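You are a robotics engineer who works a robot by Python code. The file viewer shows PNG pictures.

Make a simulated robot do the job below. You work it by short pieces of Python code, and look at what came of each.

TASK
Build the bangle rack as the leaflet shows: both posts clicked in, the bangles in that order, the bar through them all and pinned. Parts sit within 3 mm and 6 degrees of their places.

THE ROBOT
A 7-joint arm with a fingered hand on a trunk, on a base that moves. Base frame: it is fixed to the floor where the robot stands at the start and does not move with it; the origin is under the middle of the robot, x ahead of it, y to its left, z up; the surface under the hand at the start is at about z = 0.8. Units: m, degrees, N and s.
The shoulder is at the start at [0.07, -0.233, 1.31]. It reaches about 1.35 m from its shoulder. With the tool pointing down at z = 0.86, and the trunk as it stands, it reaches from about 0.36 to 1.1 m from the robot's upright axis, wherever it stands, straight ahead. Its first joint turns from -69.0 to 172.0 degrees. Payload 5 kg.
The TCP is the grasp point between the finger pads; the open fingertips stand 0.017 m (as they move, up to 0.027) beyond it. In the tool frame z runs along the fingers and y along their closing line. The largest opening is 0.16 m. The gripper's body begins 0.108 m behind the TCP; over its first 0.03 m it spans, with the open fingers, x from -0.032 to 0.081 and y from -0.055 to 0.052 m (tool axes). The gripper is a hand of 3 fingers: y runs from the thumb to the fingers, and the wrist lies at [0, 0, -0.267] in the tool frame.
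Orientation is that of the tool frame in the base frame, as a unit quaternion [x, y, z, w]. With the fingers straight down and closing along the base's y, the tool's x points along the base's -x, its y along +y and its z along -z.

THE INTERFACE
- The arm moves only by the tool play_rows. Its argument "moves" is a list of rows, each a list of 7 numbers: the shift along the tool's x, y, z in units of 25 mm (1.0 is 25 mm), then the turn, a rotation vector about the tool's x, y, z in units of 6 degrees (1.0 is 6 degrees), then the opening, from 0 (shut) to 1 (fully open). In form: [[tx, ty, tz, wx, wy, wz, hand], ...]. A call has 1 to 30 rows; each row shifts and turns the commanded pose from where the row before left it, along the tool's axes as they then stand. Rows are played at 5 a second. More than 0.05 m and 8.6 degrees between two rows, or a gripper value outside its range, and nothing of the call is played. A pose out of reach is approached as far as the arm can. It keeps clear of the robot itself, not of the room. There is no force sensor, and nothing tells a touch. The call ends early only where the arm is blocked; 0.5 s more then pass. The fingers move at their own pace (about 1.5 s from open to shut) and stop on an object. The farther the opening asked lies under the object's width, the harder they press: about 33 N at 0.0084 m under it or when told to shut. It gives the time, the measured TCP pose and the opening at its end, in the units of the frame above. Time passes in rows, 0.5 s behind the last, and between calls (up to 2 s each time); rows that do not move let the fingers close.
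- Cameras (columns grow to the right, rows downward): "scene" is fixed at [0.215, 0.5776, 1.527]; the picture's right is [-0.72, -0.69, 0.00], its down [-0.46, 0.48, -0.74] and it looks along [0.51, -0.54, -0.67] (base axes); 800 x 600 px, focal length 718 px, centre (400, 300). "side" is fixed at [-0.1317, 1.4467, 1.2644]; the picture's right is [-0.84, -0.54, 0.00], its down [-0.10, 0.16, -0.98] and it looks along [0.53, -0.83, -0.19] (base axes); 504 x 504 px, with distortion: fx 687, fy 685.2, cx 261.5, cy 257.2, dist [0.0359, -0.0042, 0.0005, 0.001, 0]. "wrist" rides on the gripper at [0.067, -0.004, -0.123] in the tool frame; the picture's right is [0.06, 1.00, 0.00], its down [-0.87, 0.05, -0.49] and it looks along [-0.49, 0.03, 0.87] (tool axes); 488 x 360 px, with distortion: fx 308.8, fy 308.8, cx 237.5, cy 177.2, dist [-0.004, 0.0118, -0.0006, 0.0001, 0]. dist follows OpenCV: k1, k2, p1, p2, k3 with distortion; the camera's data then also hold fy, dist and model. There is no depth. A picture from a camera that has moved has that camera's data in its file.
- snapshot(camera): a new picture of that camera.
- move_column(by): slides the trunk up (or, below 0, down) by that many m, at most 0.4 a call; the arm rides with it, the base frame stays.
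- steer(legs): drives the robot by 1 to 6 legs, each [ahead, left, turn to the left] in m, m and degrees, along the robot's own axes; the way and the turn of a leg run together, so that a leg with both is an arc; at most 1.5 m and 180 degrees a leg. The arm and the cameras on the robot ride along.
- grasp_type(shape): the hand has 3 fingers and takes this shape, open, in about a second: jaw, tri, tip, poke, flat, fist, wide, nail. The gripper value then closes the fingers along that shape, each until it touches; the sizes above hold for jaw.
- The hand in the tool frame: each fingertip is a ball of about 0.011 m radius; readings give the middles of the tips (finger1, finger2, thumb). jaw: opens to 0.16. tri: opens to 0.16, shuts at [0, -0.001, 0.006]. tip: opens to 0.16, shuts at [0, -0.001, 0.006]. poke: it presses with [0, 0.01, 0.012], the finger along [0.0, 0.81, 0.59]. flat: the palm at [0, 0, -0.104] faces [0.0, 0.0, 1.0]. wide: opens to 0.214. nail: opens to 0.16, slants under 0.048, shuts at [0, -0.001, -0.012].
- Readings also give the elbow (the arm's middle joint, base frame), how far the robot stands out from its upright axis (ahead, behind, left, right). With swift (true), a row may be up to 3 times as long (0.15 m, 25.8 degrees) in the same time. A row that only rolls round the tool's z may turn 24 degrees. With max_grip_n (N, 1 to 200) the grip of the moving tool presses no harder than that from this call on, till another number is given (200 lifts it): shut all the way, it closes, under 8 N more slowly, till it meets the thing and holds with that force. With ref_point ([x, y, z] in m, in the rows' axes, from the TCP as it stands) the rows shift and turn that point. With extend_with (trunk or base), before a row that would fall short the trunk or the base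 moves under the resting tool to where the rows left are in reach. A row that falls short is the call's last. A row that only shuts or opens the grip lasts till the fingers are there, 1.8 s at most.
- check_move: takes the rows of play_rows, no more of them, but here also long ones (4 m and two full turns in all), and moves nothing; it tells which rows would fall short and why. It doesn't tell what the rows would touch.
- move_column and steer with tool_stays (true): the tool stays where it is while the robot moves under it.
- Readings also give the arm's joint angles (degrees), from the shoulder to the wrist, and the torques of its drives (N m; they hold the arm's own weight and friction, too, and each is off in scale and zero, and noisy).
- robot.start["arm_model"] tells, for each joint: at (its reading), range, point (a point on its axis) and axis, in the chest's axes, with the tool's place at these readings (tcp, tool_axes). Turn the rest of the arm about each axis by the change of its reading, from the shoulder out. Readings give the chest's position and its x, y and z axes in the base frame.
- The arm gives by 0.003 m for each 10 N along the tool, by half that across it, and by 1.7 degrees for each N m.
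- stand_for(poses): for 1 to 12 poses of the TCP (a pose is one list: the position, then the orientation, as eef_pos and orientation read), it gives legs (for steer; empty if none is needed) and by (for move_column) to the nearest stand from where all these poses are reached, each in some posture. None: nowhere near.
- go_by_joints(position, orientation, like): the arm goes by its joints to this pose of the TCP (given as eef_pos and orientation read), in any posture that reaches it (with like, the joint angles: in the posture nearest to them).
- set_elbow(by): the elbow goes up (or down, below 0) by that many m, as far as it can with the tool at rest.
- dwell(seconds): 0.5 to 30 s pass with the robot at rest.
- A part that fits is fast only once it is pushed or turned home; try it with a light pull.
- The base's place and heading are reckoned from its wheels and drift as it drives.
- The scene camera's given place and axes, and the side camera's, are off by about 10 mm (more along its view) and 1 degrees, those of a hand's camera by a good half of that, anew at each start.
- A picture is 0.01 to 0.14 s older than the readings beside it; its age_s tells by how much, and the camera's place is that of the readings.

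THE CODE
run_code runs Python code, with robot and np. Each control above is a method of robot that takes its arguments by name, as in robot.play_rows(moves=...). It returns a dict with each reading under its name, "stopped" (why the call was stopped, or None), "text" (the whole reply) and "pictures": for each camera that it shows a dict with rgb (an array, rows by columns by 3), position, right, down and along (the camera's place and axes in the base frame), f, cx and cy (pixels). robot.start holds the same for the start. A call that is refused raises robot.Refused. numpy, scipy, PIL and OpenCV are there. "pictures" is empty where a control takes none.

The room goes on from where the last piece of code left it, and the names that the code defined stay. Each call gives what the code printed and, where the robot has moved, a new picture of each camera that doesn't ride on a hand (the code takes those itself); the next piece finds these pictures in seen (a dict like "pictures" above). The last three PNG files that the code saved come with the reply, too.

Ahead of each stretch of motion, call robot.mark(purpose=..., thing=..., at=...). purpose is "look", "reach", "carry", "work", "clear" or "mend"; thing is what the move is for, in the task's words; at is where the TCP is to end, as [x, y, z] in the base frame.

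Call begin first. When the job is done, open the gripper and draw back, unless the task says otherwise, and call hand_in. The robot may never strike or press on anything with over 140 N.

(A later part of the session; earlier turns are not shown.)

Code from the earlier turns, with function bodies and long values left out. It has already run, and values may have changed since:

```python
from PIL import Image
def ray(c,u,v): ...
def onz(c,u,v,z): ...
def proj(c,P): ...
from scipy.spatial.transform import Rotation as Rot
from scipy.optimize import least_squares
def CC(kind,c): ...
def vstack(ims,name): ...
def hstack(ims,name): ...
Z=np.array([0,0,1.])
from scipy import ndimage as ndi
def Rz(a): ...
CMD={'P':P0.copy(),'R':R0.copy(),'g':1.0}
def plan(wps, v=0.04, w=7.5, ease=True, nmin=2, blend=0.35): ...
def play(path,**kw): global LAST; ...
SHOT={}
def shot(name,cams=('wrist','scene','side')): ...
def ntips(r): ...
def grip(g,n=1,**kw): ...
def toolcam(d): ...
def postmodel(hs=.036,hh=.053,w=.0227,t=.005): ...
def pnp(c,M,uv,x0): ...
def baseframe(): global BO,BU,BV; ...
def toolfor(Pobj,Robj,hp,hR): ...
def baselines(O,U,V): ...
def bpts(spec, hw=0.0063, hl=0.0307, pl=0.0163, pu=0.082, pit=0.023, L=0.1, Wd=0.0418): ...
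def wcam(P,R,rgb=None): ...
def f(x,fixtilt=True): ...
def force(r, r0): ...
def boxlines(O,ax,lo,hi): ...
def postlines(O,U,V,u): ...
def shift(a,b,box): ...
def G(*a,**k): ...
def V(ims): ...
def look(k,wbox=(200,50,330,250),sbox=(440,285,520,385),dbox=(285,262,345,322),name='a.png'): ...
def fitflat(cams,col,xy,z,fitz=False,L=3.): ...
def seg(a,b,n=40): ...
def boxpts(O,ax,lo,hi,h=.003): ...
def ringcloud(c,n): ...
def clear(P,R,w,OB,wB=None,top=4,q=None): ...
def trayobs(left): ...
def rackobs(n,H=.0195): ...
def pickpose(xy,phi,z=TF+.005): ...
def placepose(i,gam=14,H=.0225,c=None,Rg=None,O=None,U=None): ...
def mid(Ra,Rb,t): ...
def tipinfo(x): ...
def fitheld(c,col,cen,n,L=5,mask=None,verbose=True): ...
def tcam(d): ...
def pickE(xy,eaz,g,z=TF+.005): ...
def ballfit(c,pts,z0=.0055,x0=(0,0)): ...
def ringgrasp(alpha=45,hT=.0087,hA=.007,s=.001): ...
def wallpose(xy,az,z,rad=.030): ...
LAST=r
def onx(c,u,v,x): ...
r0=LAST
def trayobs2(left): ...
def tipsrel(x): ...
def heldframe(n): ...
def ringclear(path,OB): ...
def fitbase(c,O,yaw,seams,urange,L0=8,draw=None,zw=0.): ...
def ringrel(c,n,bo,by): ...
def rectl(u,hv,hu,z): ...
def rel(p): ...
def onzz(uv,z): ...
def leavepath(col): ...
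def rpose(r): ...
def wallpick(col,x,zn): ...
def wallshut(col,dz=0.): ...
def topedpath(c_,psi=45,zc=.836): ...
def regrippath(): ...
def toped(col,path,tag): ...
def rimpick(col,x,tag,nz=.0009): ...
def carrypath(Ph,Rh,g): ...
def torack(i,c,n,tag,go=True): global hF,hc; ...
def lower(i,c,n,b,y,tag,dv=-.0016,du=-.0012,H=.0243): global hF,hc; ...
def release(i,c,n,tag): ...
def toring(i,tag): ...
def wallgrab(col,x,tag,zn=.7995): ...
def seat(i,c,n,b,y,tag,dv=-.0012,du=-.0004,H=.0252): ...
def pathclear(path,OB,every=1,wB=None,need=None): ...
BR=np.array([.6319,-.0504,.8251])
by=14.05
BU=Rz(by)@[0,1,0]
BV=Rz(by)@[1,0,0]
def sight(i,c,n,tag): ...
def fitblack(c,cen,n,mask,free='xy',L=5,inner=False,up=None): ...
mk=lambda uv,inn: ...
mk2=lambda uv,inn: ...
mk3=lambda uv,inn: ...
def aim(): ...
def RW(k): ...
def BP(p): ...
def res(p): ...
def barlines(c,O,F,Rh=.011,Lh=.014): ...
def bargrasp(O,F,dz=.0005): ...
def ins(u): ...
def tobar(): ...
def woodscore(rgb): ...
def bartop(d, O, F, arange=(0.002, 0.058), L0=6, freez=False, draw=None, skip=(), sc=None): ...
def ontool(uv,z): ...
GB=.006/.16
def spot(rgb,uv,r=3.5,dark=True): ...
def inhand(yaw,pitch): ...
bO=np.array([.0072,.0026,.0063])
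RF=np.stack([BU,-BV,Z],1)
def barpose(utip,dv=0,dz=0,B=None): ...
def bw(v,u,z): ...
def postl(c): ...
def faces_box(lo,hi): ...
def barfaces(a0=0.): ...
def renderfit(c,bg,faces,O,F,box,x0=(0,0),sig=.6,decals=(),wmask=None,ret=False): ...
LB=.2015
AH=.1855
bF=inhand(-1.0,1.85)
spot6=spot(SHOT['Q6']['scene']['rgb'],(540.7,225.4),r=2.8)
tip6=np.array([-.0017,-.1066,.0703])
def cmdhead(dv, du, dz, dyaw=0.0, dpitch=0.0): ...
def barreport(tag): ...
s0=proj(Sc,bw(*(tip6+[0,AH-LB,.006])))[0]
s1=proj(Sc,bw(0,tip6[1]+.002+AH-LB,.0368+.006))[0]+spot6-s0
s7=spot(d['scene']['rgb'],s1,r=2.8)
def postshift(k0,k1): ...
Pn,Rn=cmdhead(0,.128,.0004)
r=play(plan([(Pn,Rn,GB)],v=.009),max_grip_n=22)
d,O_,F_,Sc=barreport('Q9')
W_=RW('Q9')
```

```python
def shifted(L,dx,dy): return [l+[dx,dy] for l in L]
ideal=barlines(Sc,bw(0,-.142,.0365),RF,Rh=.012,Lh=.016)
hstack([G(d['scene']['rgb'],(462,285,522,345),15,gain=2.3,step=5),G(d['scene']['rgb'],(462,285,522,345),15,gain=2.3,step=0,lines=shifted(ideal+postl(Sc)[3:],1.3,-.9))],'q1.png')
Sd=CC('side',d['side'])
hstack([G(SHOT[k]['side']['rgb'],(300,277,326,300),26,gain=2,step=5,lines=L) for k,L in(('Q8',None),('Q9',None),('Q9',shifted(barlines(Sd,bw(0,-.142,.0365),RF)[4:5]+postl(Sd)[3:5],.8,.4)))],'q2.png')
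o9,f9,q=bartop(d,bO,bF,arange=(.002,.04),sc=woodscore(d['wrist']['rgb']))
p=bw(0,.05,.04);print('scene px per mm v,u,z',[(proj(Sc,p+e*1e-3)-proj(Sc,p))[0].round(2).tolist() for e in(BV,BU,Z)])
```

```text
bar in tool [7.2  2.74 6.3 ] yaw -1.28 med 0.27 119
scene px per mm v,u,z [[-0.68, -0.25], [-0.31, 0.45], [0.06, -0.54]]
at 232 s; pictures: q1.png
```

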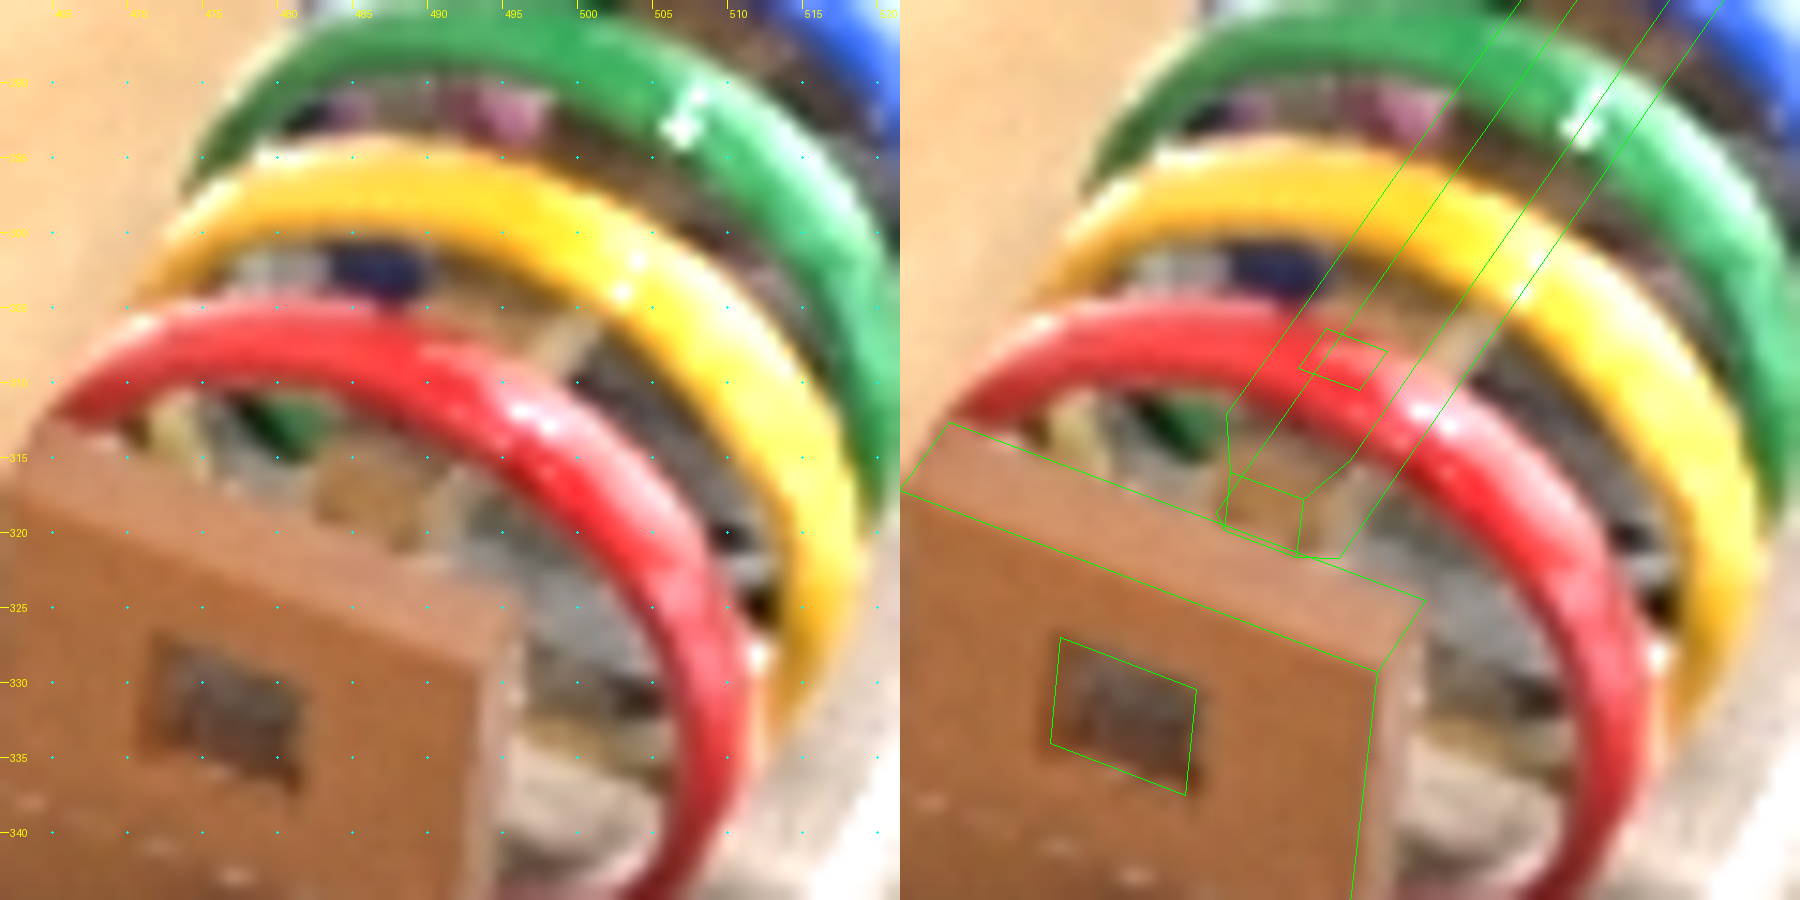

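```python
Pn,Rn=cmdhead(0,.0305,-.0003)
r=play(plan([(Pn,Rn,GB)],v=.005),max_grip_n=22)
d,O_,F_,Sc=barreport('Q10');postshift('Q7','Q10');print('force',force(r,SHOT['Q9']['r']))
W_=RW('Q10')
hstack([G(d['wrist']['rgb'],(140,0,380,240),3.8,gain=1.8,step=0),G(d['scene']['rgb'],(450,235,560,360),7.3,gain=1.8,step=10)],'q2.png')
```

```text
t 234.5 stopped None pos [ 0.6582 -0.1673  0.8677] err mm [-3.8  5.7 -0.5] rot err [ 0.39 -0.12 -0.13] w 0.0131
  q [104.7, 59.6, -120.8, 124.1, -69.2, -2.9, 138.9] tq [38.37, -5.09, 18.32, -0.95, -0.06, 0.35, 0.09] tips [[0.015, 0.0159, 0.0055], [-0.0159, 0.0159, 0.0062], [0.0001, -0.0172, 0.0037]] elbow [0.4466, -0.5215, 1.3746] chest [0.0733, 0.1781, 1.3136]
by readings: head [  -0.1 -112.4   36.6] tip [ 0.7 89.1 37.7]
post N, post P moved px [array([-0.09,  0.45]), array([-0.02,  0.  ])]
force [-1.1  0.   0.9]
at 235 s; pictures: scene, side, q2.png
```

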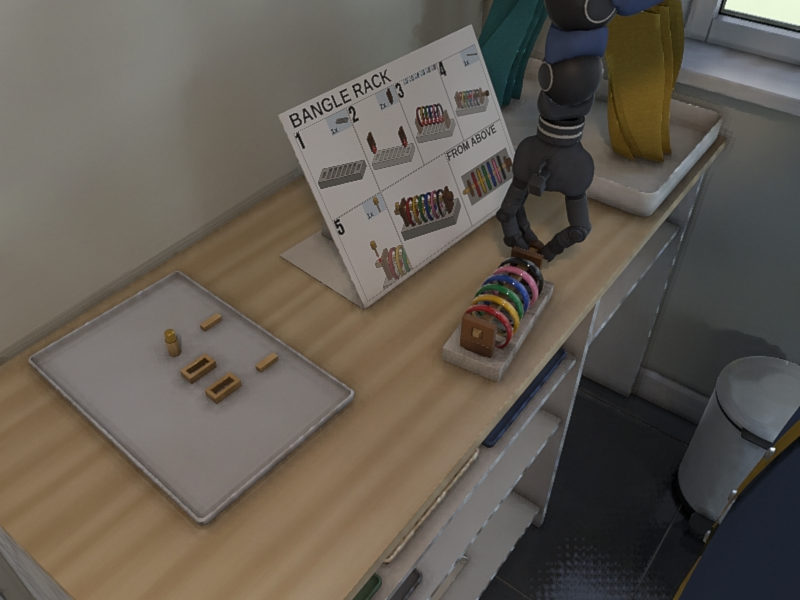

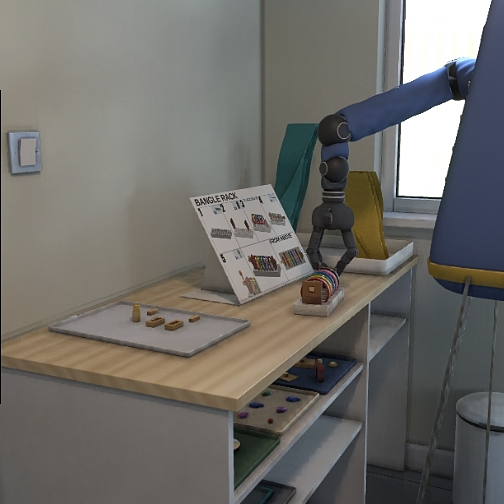

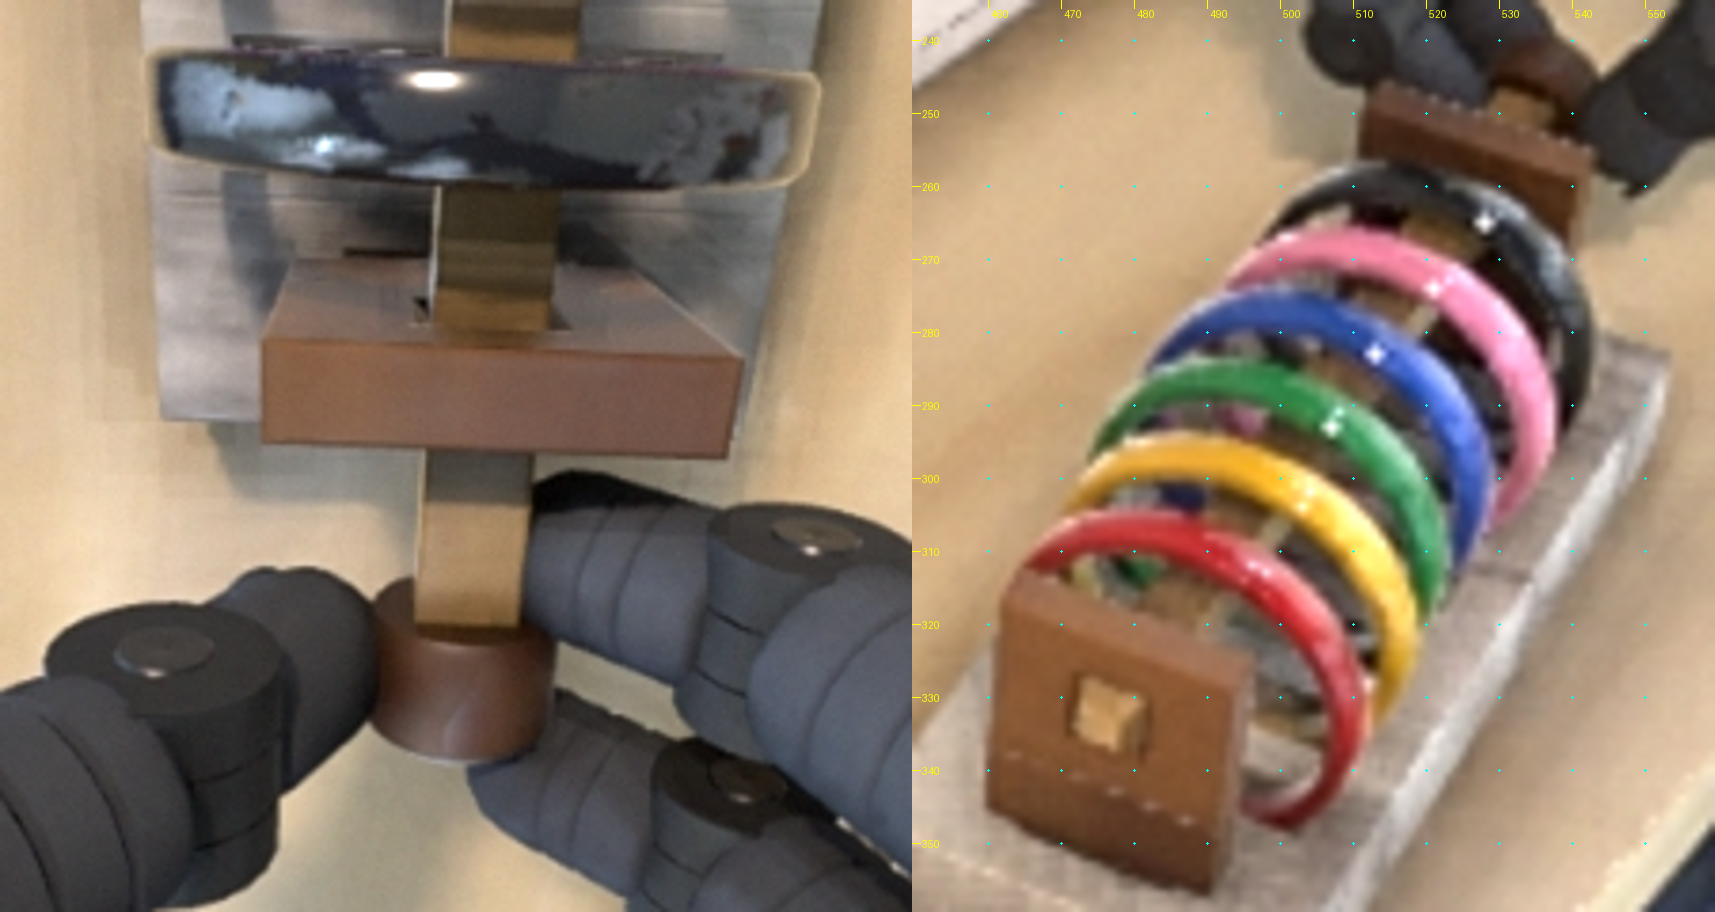

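```python
P0,R0=CMD['P'].copy(),CMD['R'].copy()
robot.mark(purpose='reach',thing='bar',at=(P0-BU*.04-BV*.0114).tolist())
grip(.036/.16,max_grip_n=30)
d=shot('Q11')
Pp=P0-BU*.040-BV*.0114-Z*.0012
path=[(P0-BU*.008,R0,.036/.16),(P0-BU*.022,R0,.036/.16),(P0-BU*.036,R0,.036/.16),(P0-BU*.042-BV*.003,R0,.024/.16),(Pp-BU*.002+BV*.002,R0,.010/.16),(Pp,R0,.006/.16)]
r=play(path,max_grip_n=30)
d=shot('Q12');postshift('Q7','Q12')
hstack([G(SHOT['Q11']['wrist']['rgb'],(170,40,350,230),4.5,gain=2,step=10),G(d['wrist']['rgb'],(190,0,370,230),4.5,gain=2,step=10)],'q2.png')
```

```text
t 235.7 stopped None pos [ 0.6578 -0.1672  0.8672] err mm [-4.2  5.8 -1. ] rot err [ 0.39 -0.11 -0.2 ] w 0.0358
  q [104.6, 59.6, -120.8, 124.1, -69.1, -2.8, 138.8] tq [39.29, -6.16, 18.25, 0.38, -0.2, 0.23, 0.01] tips [[0.0148, 0.0288, 0.0073], [-0.015, 0.0289, 0.0069], [-0.0002, -0.03, 0.0054]] elbow [0.4438, -0.5177, 1.375] chest [0.0732, 0.1781, 1.3136]
t 237.4 stopped None pos [ 0.6557 -0.2092  0.8663] err mm [-5.   5.4 -0.7] rot err [ 0.64 -0.17 -0.04] w 0.0095
  q [106.9, 63.6, -122.7, 123.0, -69.6, -2.0, 133.8] tq [35.34, -7.88, 18.73, -0.87, -0.26, 0.41, -0.08] tips [[0.0155, 0.0151, 0.0056], [-0.0146, 0.015, 0.0071], [-0.0003, -0.018, 0.005]] elbow [0.4098, -0.5355, 1.365] chest [0.0734, 0.1779, 1.3074]
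post N, post P moved px [array([ 0.24, -0.11]), array([-0.02, -0.  ])]
at 237 s; pictures: scene, side, q2.png
```

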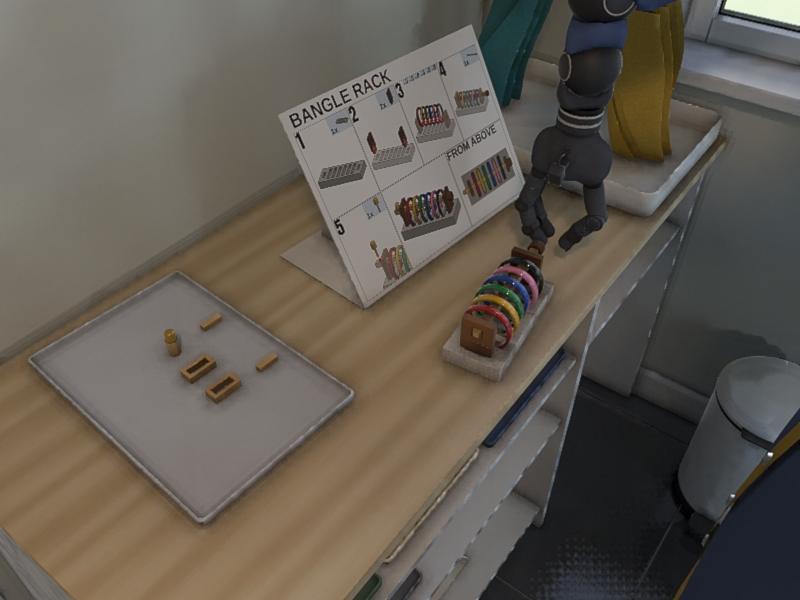

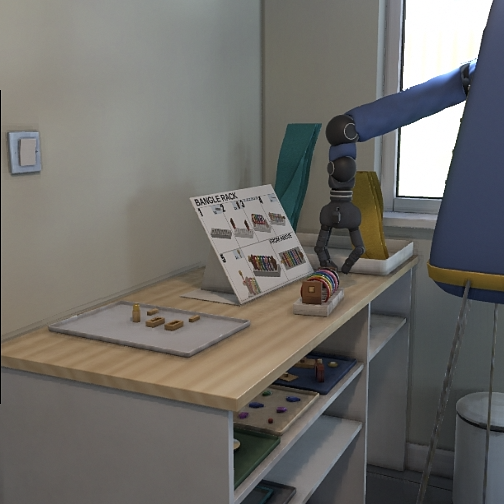

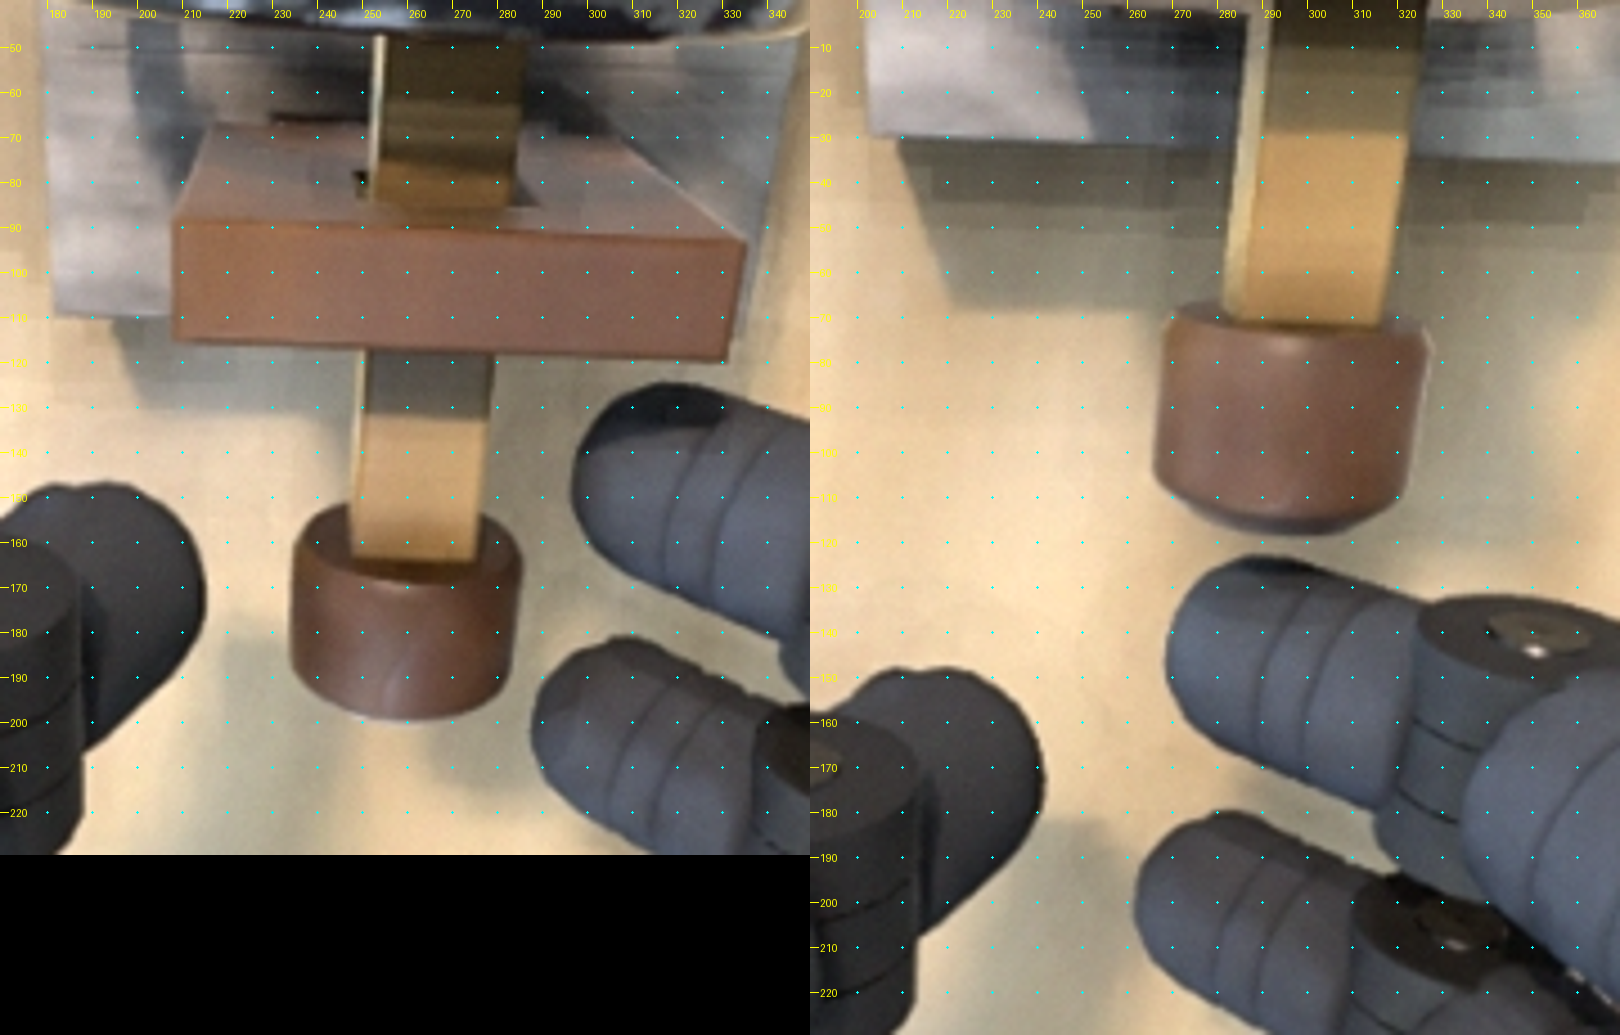

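```python
c=tcam(SHOT['Q11'])
def inbarframe(uv,h):  # point at height h over the bar's axis
    n=bF[:,2];p0=bO+[0,0,.0004]+n*h;dr=ray(c,*uv);t=((p0-c['position'])@n)/(dr@n);return (c['position']+t*dr-bO)@bF
pe=inbarframe((264,117.3),.0168);pj=inbarframe((261.5,164.2),.006);print('post face',pe*1e3,'junction',pj*1e3)
j2=inbarframe((300.5,71.3),.006);e2=inbarframe((295,118.3),.002);print('now: junction',j2*1e3,'head end',e2*1e3)
fa=(np.array([.0153,.015,.006])-bO)@bF;print('finger centre',fa*1e3)
travel=(pe[0]-pj[0])+(e2[0]-fa[0]-.0103);print('travel',travel*1e3)
Pn=CMD['P']+BU*(travel+.0012)
robot.mark(purpose='work',thing='bar',at=Pn.tolist())
r0=LAST;r=play(plan([(Pn,CMD['R'],CMD['g'])],v=.005),max_grip_n=30)
d=shot('Q13');postshift('Q7','Q13');print(force(r,r0))
hstack([G(d['wrist']['rgb'],(190,0,400,200),4.5,gain=2,step=10),G(d['scene']['rgb'],(450,235,560,360),7.2,gain=1.8,step=10)],'q2.png')
```

```text
Traceback (most recent call last):
  File "code135", line 4, in <module>
    pe=inbarframe((264,117.3),.0168);pj=inbarframe((261.5,164.2),.006);print('post face',pe*1e3,'junction',pj*1e3)
  File "code135", line 3, in inbarframe
    n=bF[:,2];p0=bO+[0,0,.0004]+n*h;dr=ray(c,*uv);t=((p0-c['position'])@n)/(dr@n);return (c['position']+t*dr-bO)@bF
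                                                                                                        ~^~~
ValueError: operands could not be broadcast together with shapes (2,) (2,3)
at 237 s; pictures: none, as the robot has not moved
```

```python
def inbarframe(uv,h):
    a,b_=onz(c,*uv,0.),onz(c,*uv,.01);dr=b_-a
    n=bF[:,2];p0=bO+[0,0,.0004]+n*h;t=((p0-a)@n)/(dr@n);return (a+t*dr-bO)@bF
pe=inbarframe((264,117.3),.0168);pj=inbarframe((261.5,164.2),.006);print('post face',pe*1e3,'junction',pj*1e3)
j2=inbarframe((300.5,71.3),.006);e2=inbarframe((295,118.3),.002);print('now: junction',j2*1e3,'head end',e2*1e3)
fa=(np.array([.0153,.015,.006])-bO)@bF;print('finger centre',fa*1e3)
travel=(pe[0]-pj[0])+(e2[0]-fa[0]-.0103);print('travel',travel*1e3)
```

```text
post face [24.2988  1.6262 16.4002] junction [-0.3914 -0.0049  5.6002]
now: junction [ 39.8219 -12.1084   5.6002] head end [ 19.967  -13.1267   1.6002]
finger centre [  7.8686 -12.5395   0.5543]
travel 26.488642137207908
at 237 s; pictures: none, as the robot has not moved
```

```python
Pn=CMD['P']+BU*(travel+.0012)
robot.mark(purpose='work',thing='bar',at=Pn.tolist())
r0=LAST;r=play(plan([(Pn,CMD['R'],CMD['g'])],v=.005),max_grip_n=30)
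d=shot('Q13');postshift('Q7','Q13');print(force(r,r0))
hstack([G(d['wrist']['rgb'],(190,0,400,200),4.5,gain=2,step=10),G(d['scene']['rgb'],(450,235,560,360),7.2,gain=1.8,step=10)],'q2.png')
```

```text
t 239.3 stopped None pos [ 0.6499 -0.1839  0.8648] err mm [-4.   3.8 -2.2] rot err [ 0.55 -0.1  -0.2 ] w 0.0063
  q [105.8, 61.6, -121.7, 124.8, -69.5, -2.7, 137.5] tq [37.21, -6.06, 17.88, -2.27, -0.31, 0.18, -0.14] tips [[0.0149, 0.0134, 0.0053], [-0.0146, 0.0134, 0.0062], [-0.0002, -0.0154, 0.0052]] elbow [0.4282, -0.5288, 1.3695] chest [0.0734, 0.178, 1.3074]
post N, post P moved px [array([0.21, 0.08]), array([-0.05,  0.01])]
[-1.1  1.2  1.1]
at 239 s; pictures: scene, side, q2.png
```

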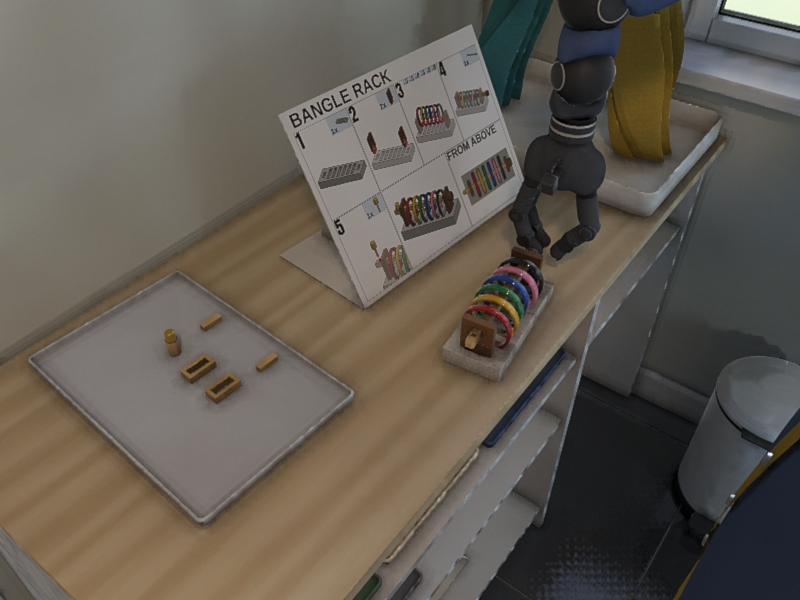

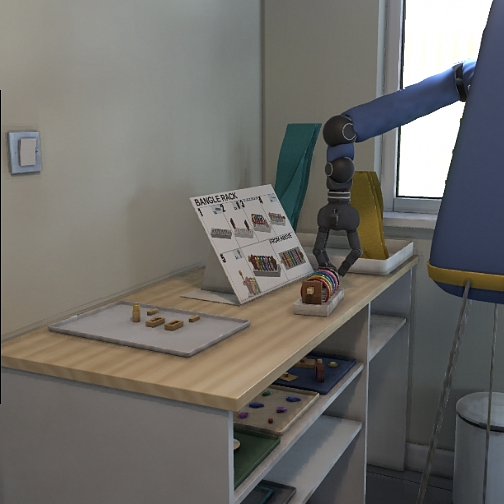

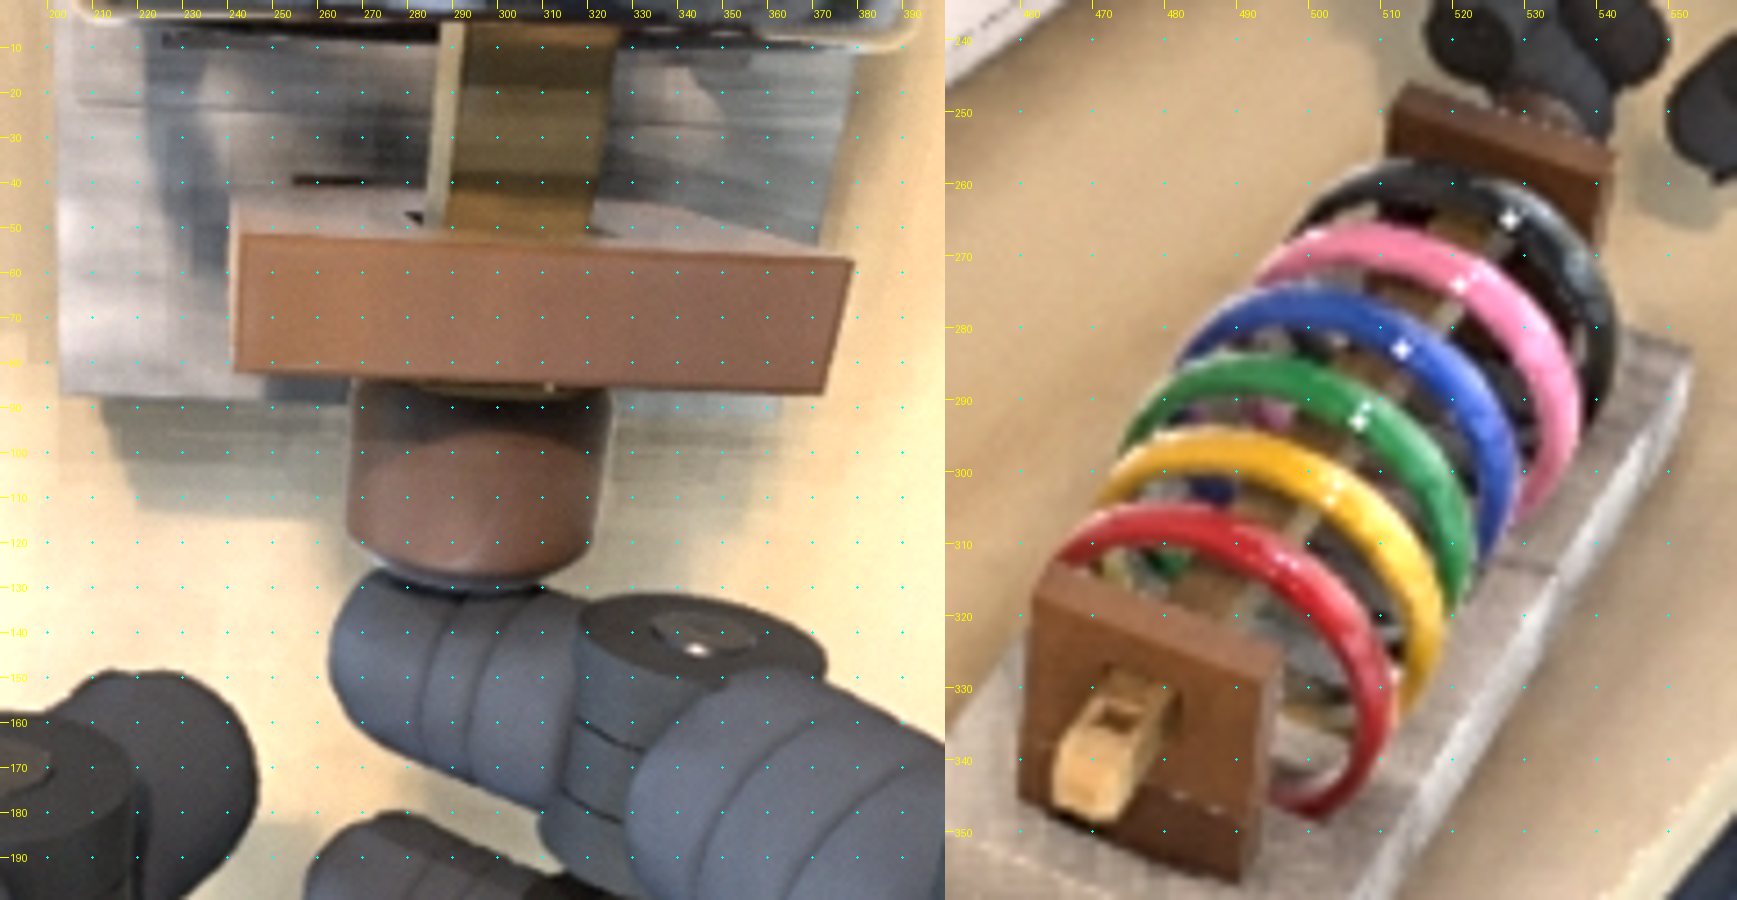

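```python
c=tcam(SHOT['Q13'])
G(c['rgb'],(255,70,340,140),14,gain=3.2,step=5).save('q1.png')
for h in(.0168,.0185): print('post face',(inbarframe((298,84.3),h)*1e3).round(1))
print('junction',(inbarframe((298,87),.0075)*1e3).round(1),'head end',(inbarframe((293,131),.0035)*1e3).round(1))
print('post width',((inbarframe((241.5,82.2),.0168)-inbarframe((372.6,87.2),.0168))*1e3).round(1))
c=tcam(SHOT['Q11']);print('post width Q11',((inbarframe((207.7,115),.0168)-inbarframe((331,119.8),.0168))*1e3).round(1))
```

```text
post face [36.9 -9.6 16.4]
post face [37.2 -9.3 18.1]
junction [ 34.2 -11.6   7.1] head end [ 14.8 -12.7   3.1]
post width [-0.1 47.4  0. ]
post width Q11 [ 0.  46.8  0. ]
at 239 s; pictures: q1.png
```

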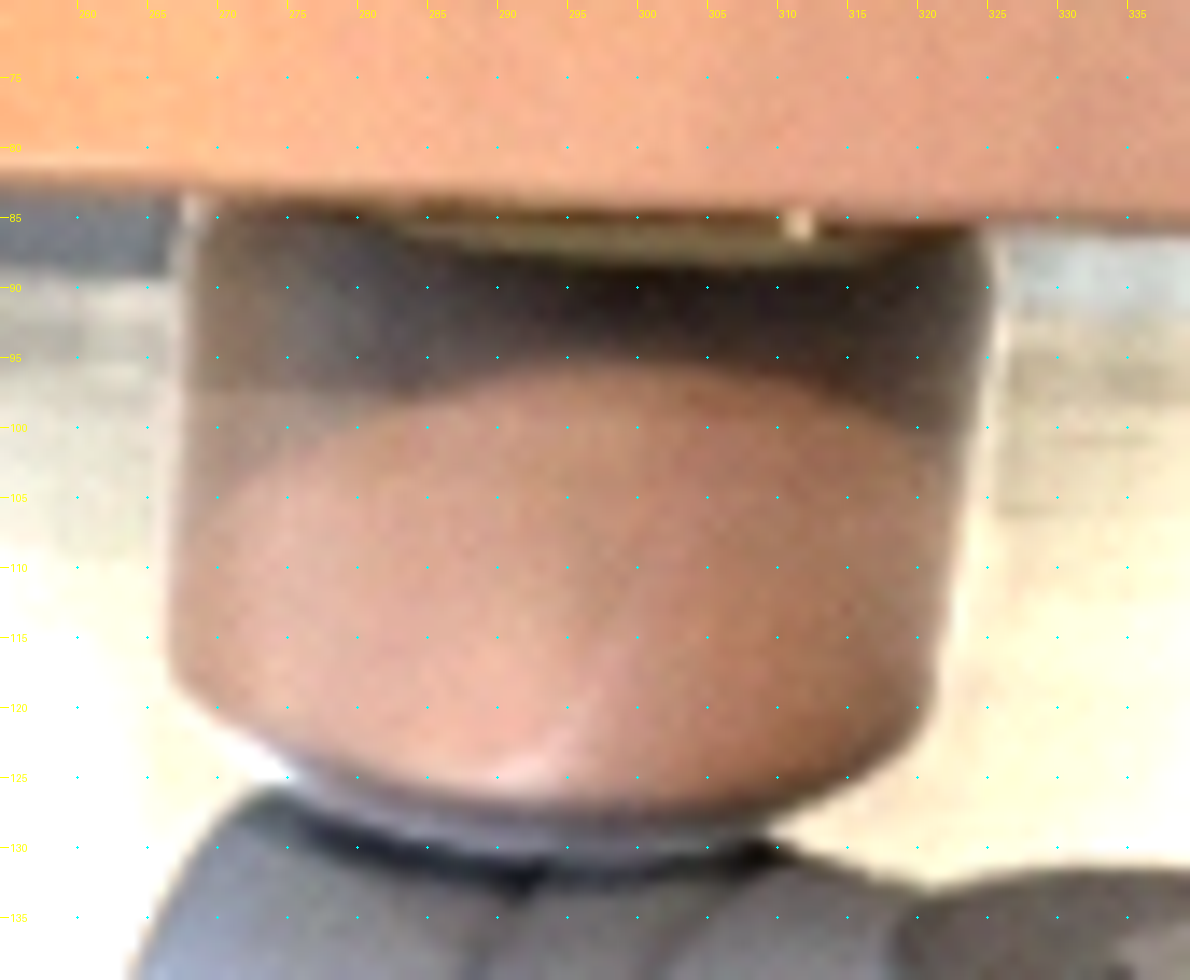

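```python
Pn=CMD['P']+BU*.0045
robot.mark(purpose='work',thing='bar',at=Pn.tolist())
r0=LAST;r=play(plan([(Pn,CMD['R'],CMD['g'])],v=.002,ease=False),max_grip_n=30)
d=shot('Q14');postshift('Q7','Q14');print(force(r,r0))
hstack([G(d['wrist']['rgb'],(220,20,400,170),5,gain=2.6,step=10),G(d['scene']['rgb'],(450,235,560,360),7.2,gain=1.8,step=10)],'q2.png')
```

```text
t 240.3 stopped None pos [ 0.6486 -0.1786  0.8667] err mm [-4.3  4.7 -0.3] rot err [ 0.48 -0.19 -0.2 ] w 0.0063
  q [106.1, 61.1, -122.0, 125.1, -69.3, -2.7, 138.2] tq [37.77, -8.21, 19.97, 0.84, 0.38, 0.84, -0.02] tips [[0.0149, 0.0134, 0.0053], [-0.0146, 0.0134, 0.0062], [-0.0002, -0.0154, 0.0052]] elbow [0.4329, -0.5267, 1.3742] chest [0.0735, 0.1777, 1.3074]
post N, post P moved px [array([0.16, 0.13]), array([-0.06, -0.03])]
[ 2.1 -3.4 -4.6]
at 240 s; pictures: scene, side, q2.png
```

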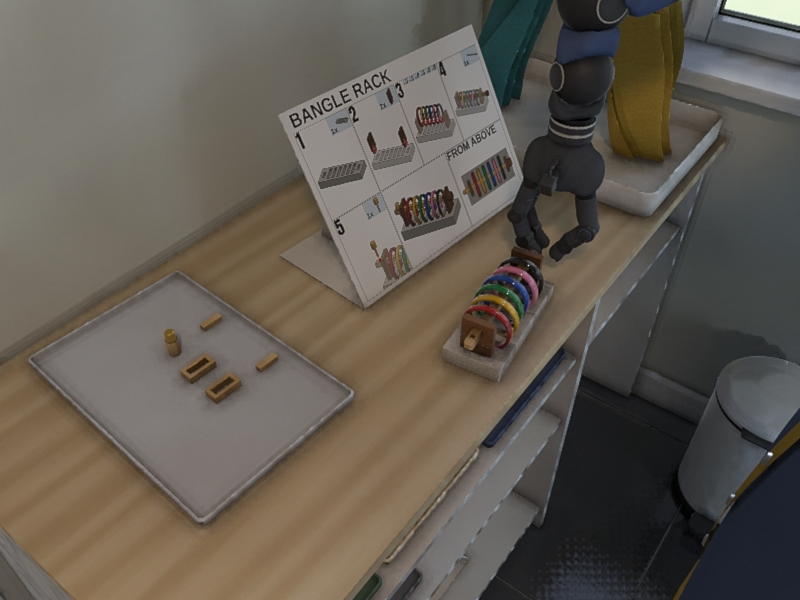

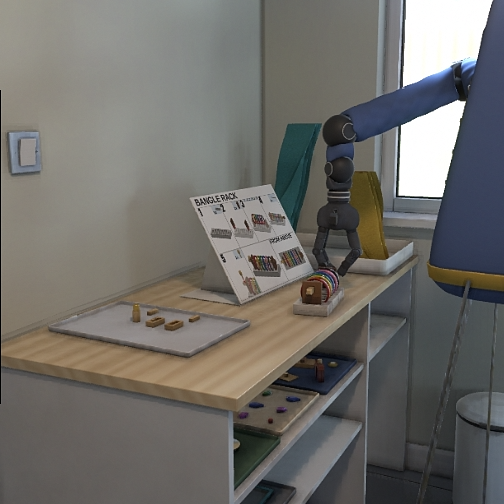

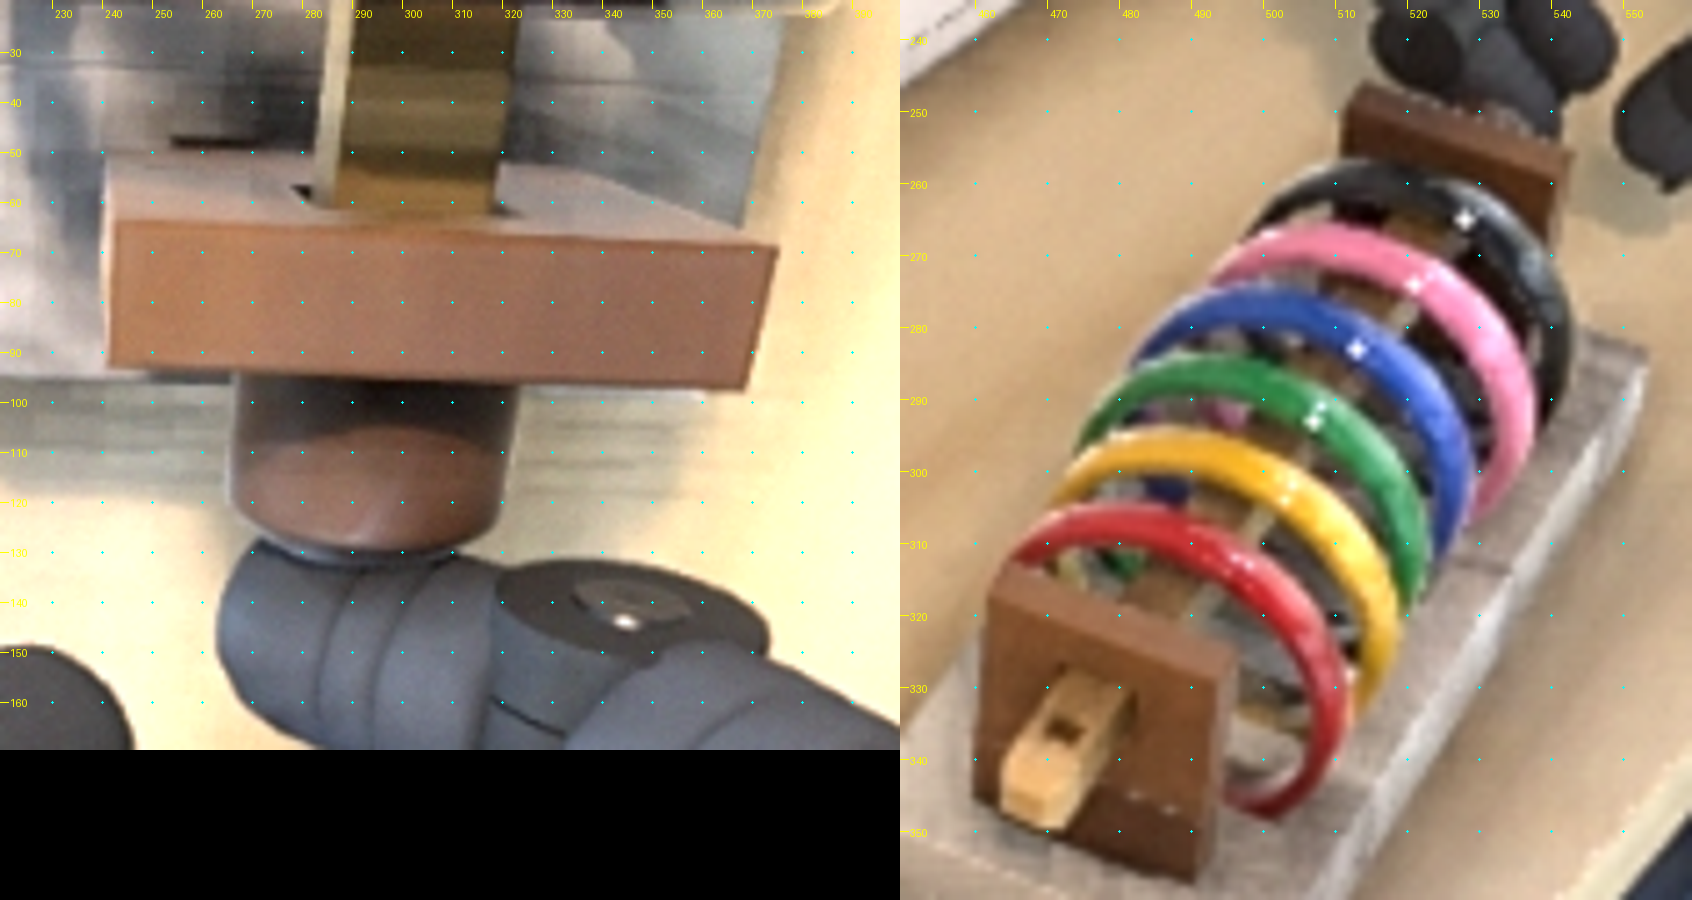

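```python
c=tcam(SHOT['Q14']);print('post face',(inbarframe((298,94.5),.0175)*1e3).round(1),'head end',(inbarframe((293,133),.002)*1e3).round(1))
PIN=np.array([.9225,.3035,.8045])
def pinlines(c,O,prof=((.0062,0),(.0062,.011),(.0045,.0135)),Fz=Z,zs=.024):
    t=np.linspace(0,2*np.pi,33);a=np.cross(Fz,[0,1,.01]);a/=np.linalg.norm(a);b=np.cross(Fz,a)
    return [proj(c,O+Fz*(zs+h)+r_*(np.cos(t)[:,None]*a+np.sin(t)[:,None]*b)) for r_,h in prof]
ims=[]
for k in('Q1','Q2','Q4','k1','k2a','N4','N9','y1'):
    W_=RW(k);uv=proj(W_,PIN+Z*.022)[0];print(k,uv.round(0));x1,y1=int(uv[0])-40,int(uv[1])-45
    ims.append(G(SHOT[k]['wrist']['rgb'],(x1,y1,x1+80,y1+90),5.5,gain=1.9,step=10,lines=pinlines(W_,PIN)))
vstack([Image.fromarray(np.hstack([np.asarray(i) for i in ims[:4]])),Image.fromarray(np.hstack([np.asarray(i) for i in ims[4:]]))],'q1.png')
G(SHOT['Q1']['scene']['rgb'],(360,190,420,290),10,gain=1.5,step=10).save('q2.png')
```

```text
post face [ 33.5 -10.   17.1] head end [ 13.3 -13.1   1.6]
Q1 [396.  79.]
Q2 [427. 100.]
Q4 [399.  81.]
k1 [311. 327.]
k2a [326. 391.]
N4 [130.  66.]
N9 [196. 283.]
y1 [344. 362.]
at 240 s; pictures: q1.png, q2.png
```

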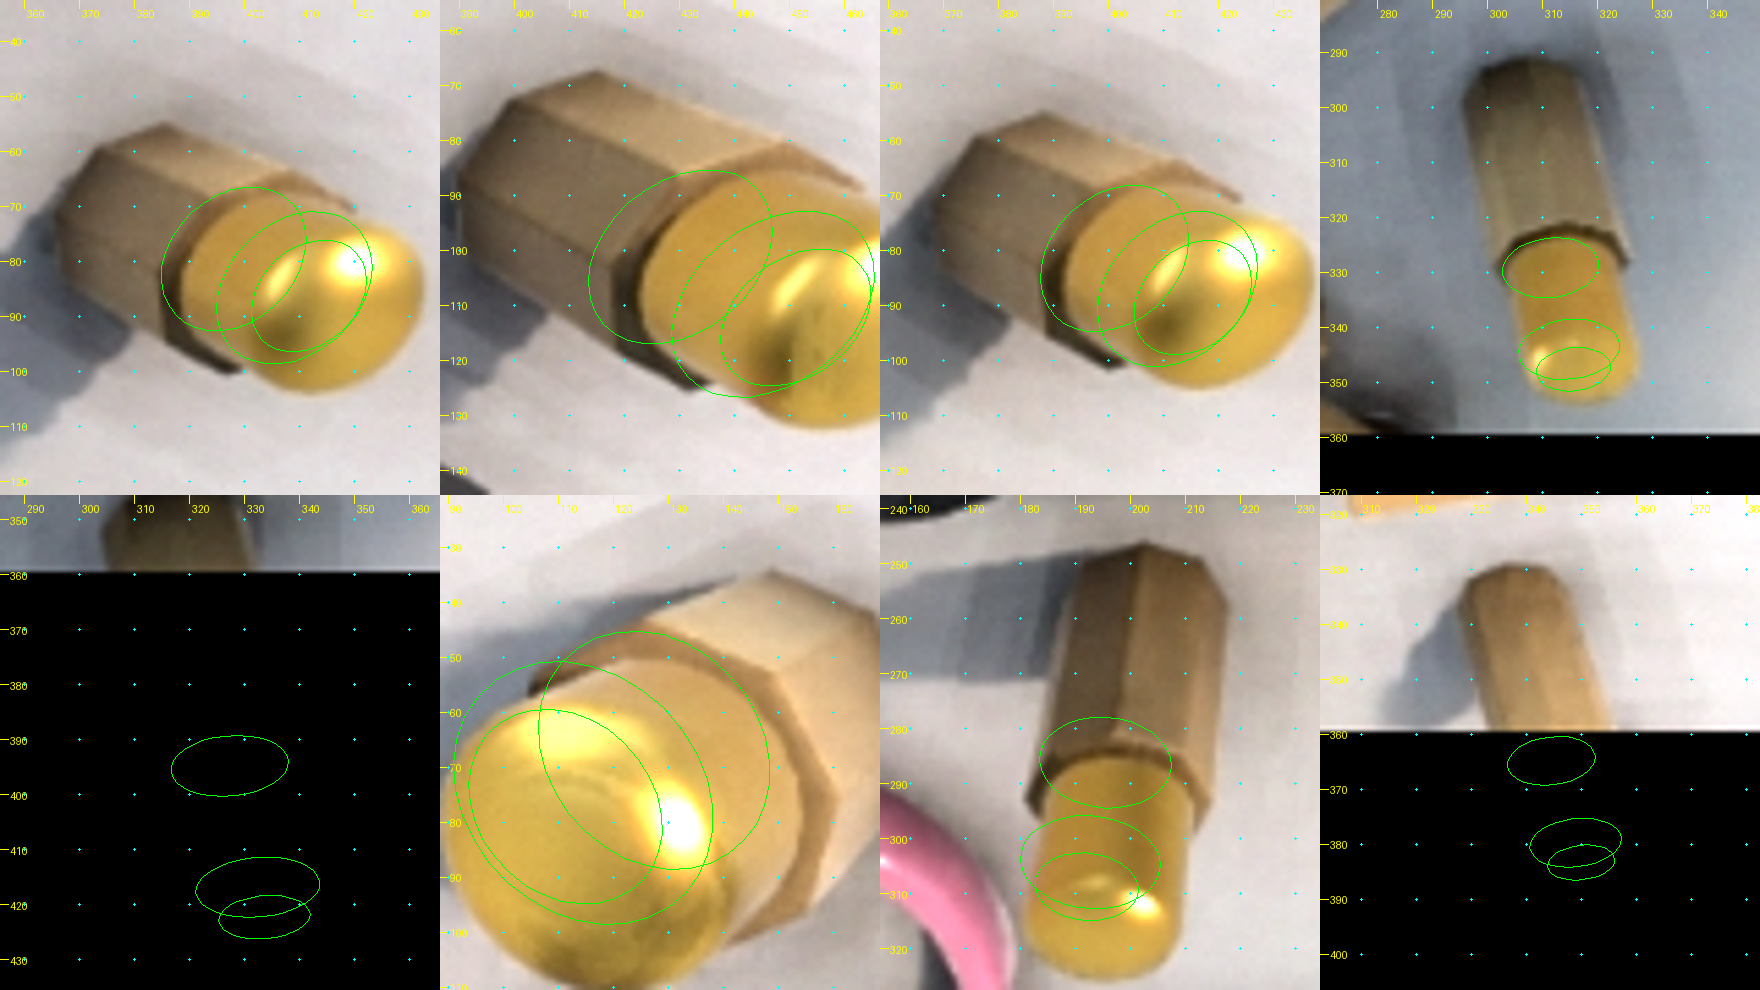

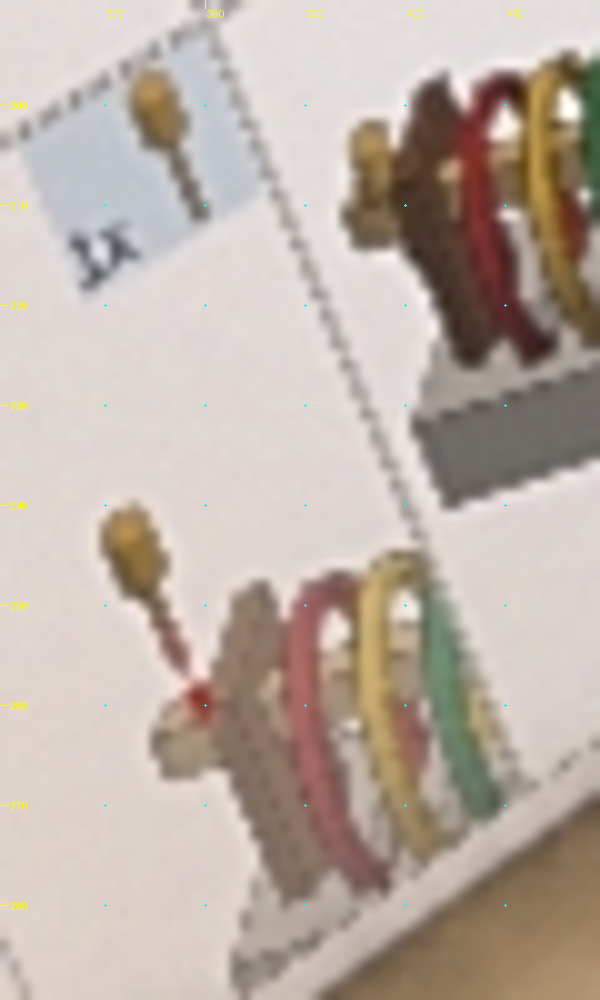

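```python
from scipy.spatial import ConvexHull
SIL={'Q1':[(388.3,86),(391,77),(398,70),(407,67.3),(428,76),(432.5,86),(428,97),(420,102.5),(411,104),(403,101.5),(393,95)],
'k1':[(303.8,330),(308,325),(315,323.3),(322,325.5),(324.5,330),(327.5,345),(325,351),(317,354),(309,351),(305.8,344)],
'N9':[(184.3,292),(189,286.8),(199,285.3),(208,288),(211.5,295),(209,315),(204,323),(194,325.5),(185,322),(181,313)],
'N4':[(107,58),(122,51),(135,52),(148,60),(155,72),(153,86),(148,93),(138,103),(100,104),(89,85),(92,68)]}
def lathe(R_,H_,D_):
    t=np.linspace(0,2*np.pi,48,endpoint=False);s=np.linspace(0,np.pi/2,9)
    pr=[(R_,0)]+[(R_*np.cos(a)+1e-6,H_+D_*np.sin(a)) for a in s]
    return np.vstack([np.c_[r_*np.cos(t),r_*np.sin(t),np.full(48,h)] for r_,h in pr])
def hulldist(uv,pts):
    e=ConvexHull(uv).equations;return (np.array(pts)@e[:,:2].T+e[:,2]).max(1)
CP={k:RW(k) for k in SIL}
def r_(p):
    M=lathe(*p[3:6])
    return np.r_[np.concatenate([hulldist(proj(CP[k],M+p[:3]+p[6+3*j:9+3*j]),SIL[k])/.4 for j,k in enumerate(SIL)]),p[6:]/.0008]
s=least_squares(r_,np.r_[.924,.305,.830,.007,.012,.004,np.zeros(12)],x_scale=1e-3,diff_step=None,jac='3-point',loss='soft_l1');print((s.x[:6]*1e3).round(1),(s.x[6:]*1e3).round(1),np.abs(s.fun[:-12]).mean()*.4)
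PINP=s.x[:6].copy()
```

```text
[922.8 305.7 830.5   6.8  13.    1.9] [ 0.4 -0.5 -0.  -0.8 -0.2 -0.8  0.5  0.8  0.3 -0.2  0.1  0.3] 0.3142129969895995
at 240 s; pictures: none, as the robot has not moved
```

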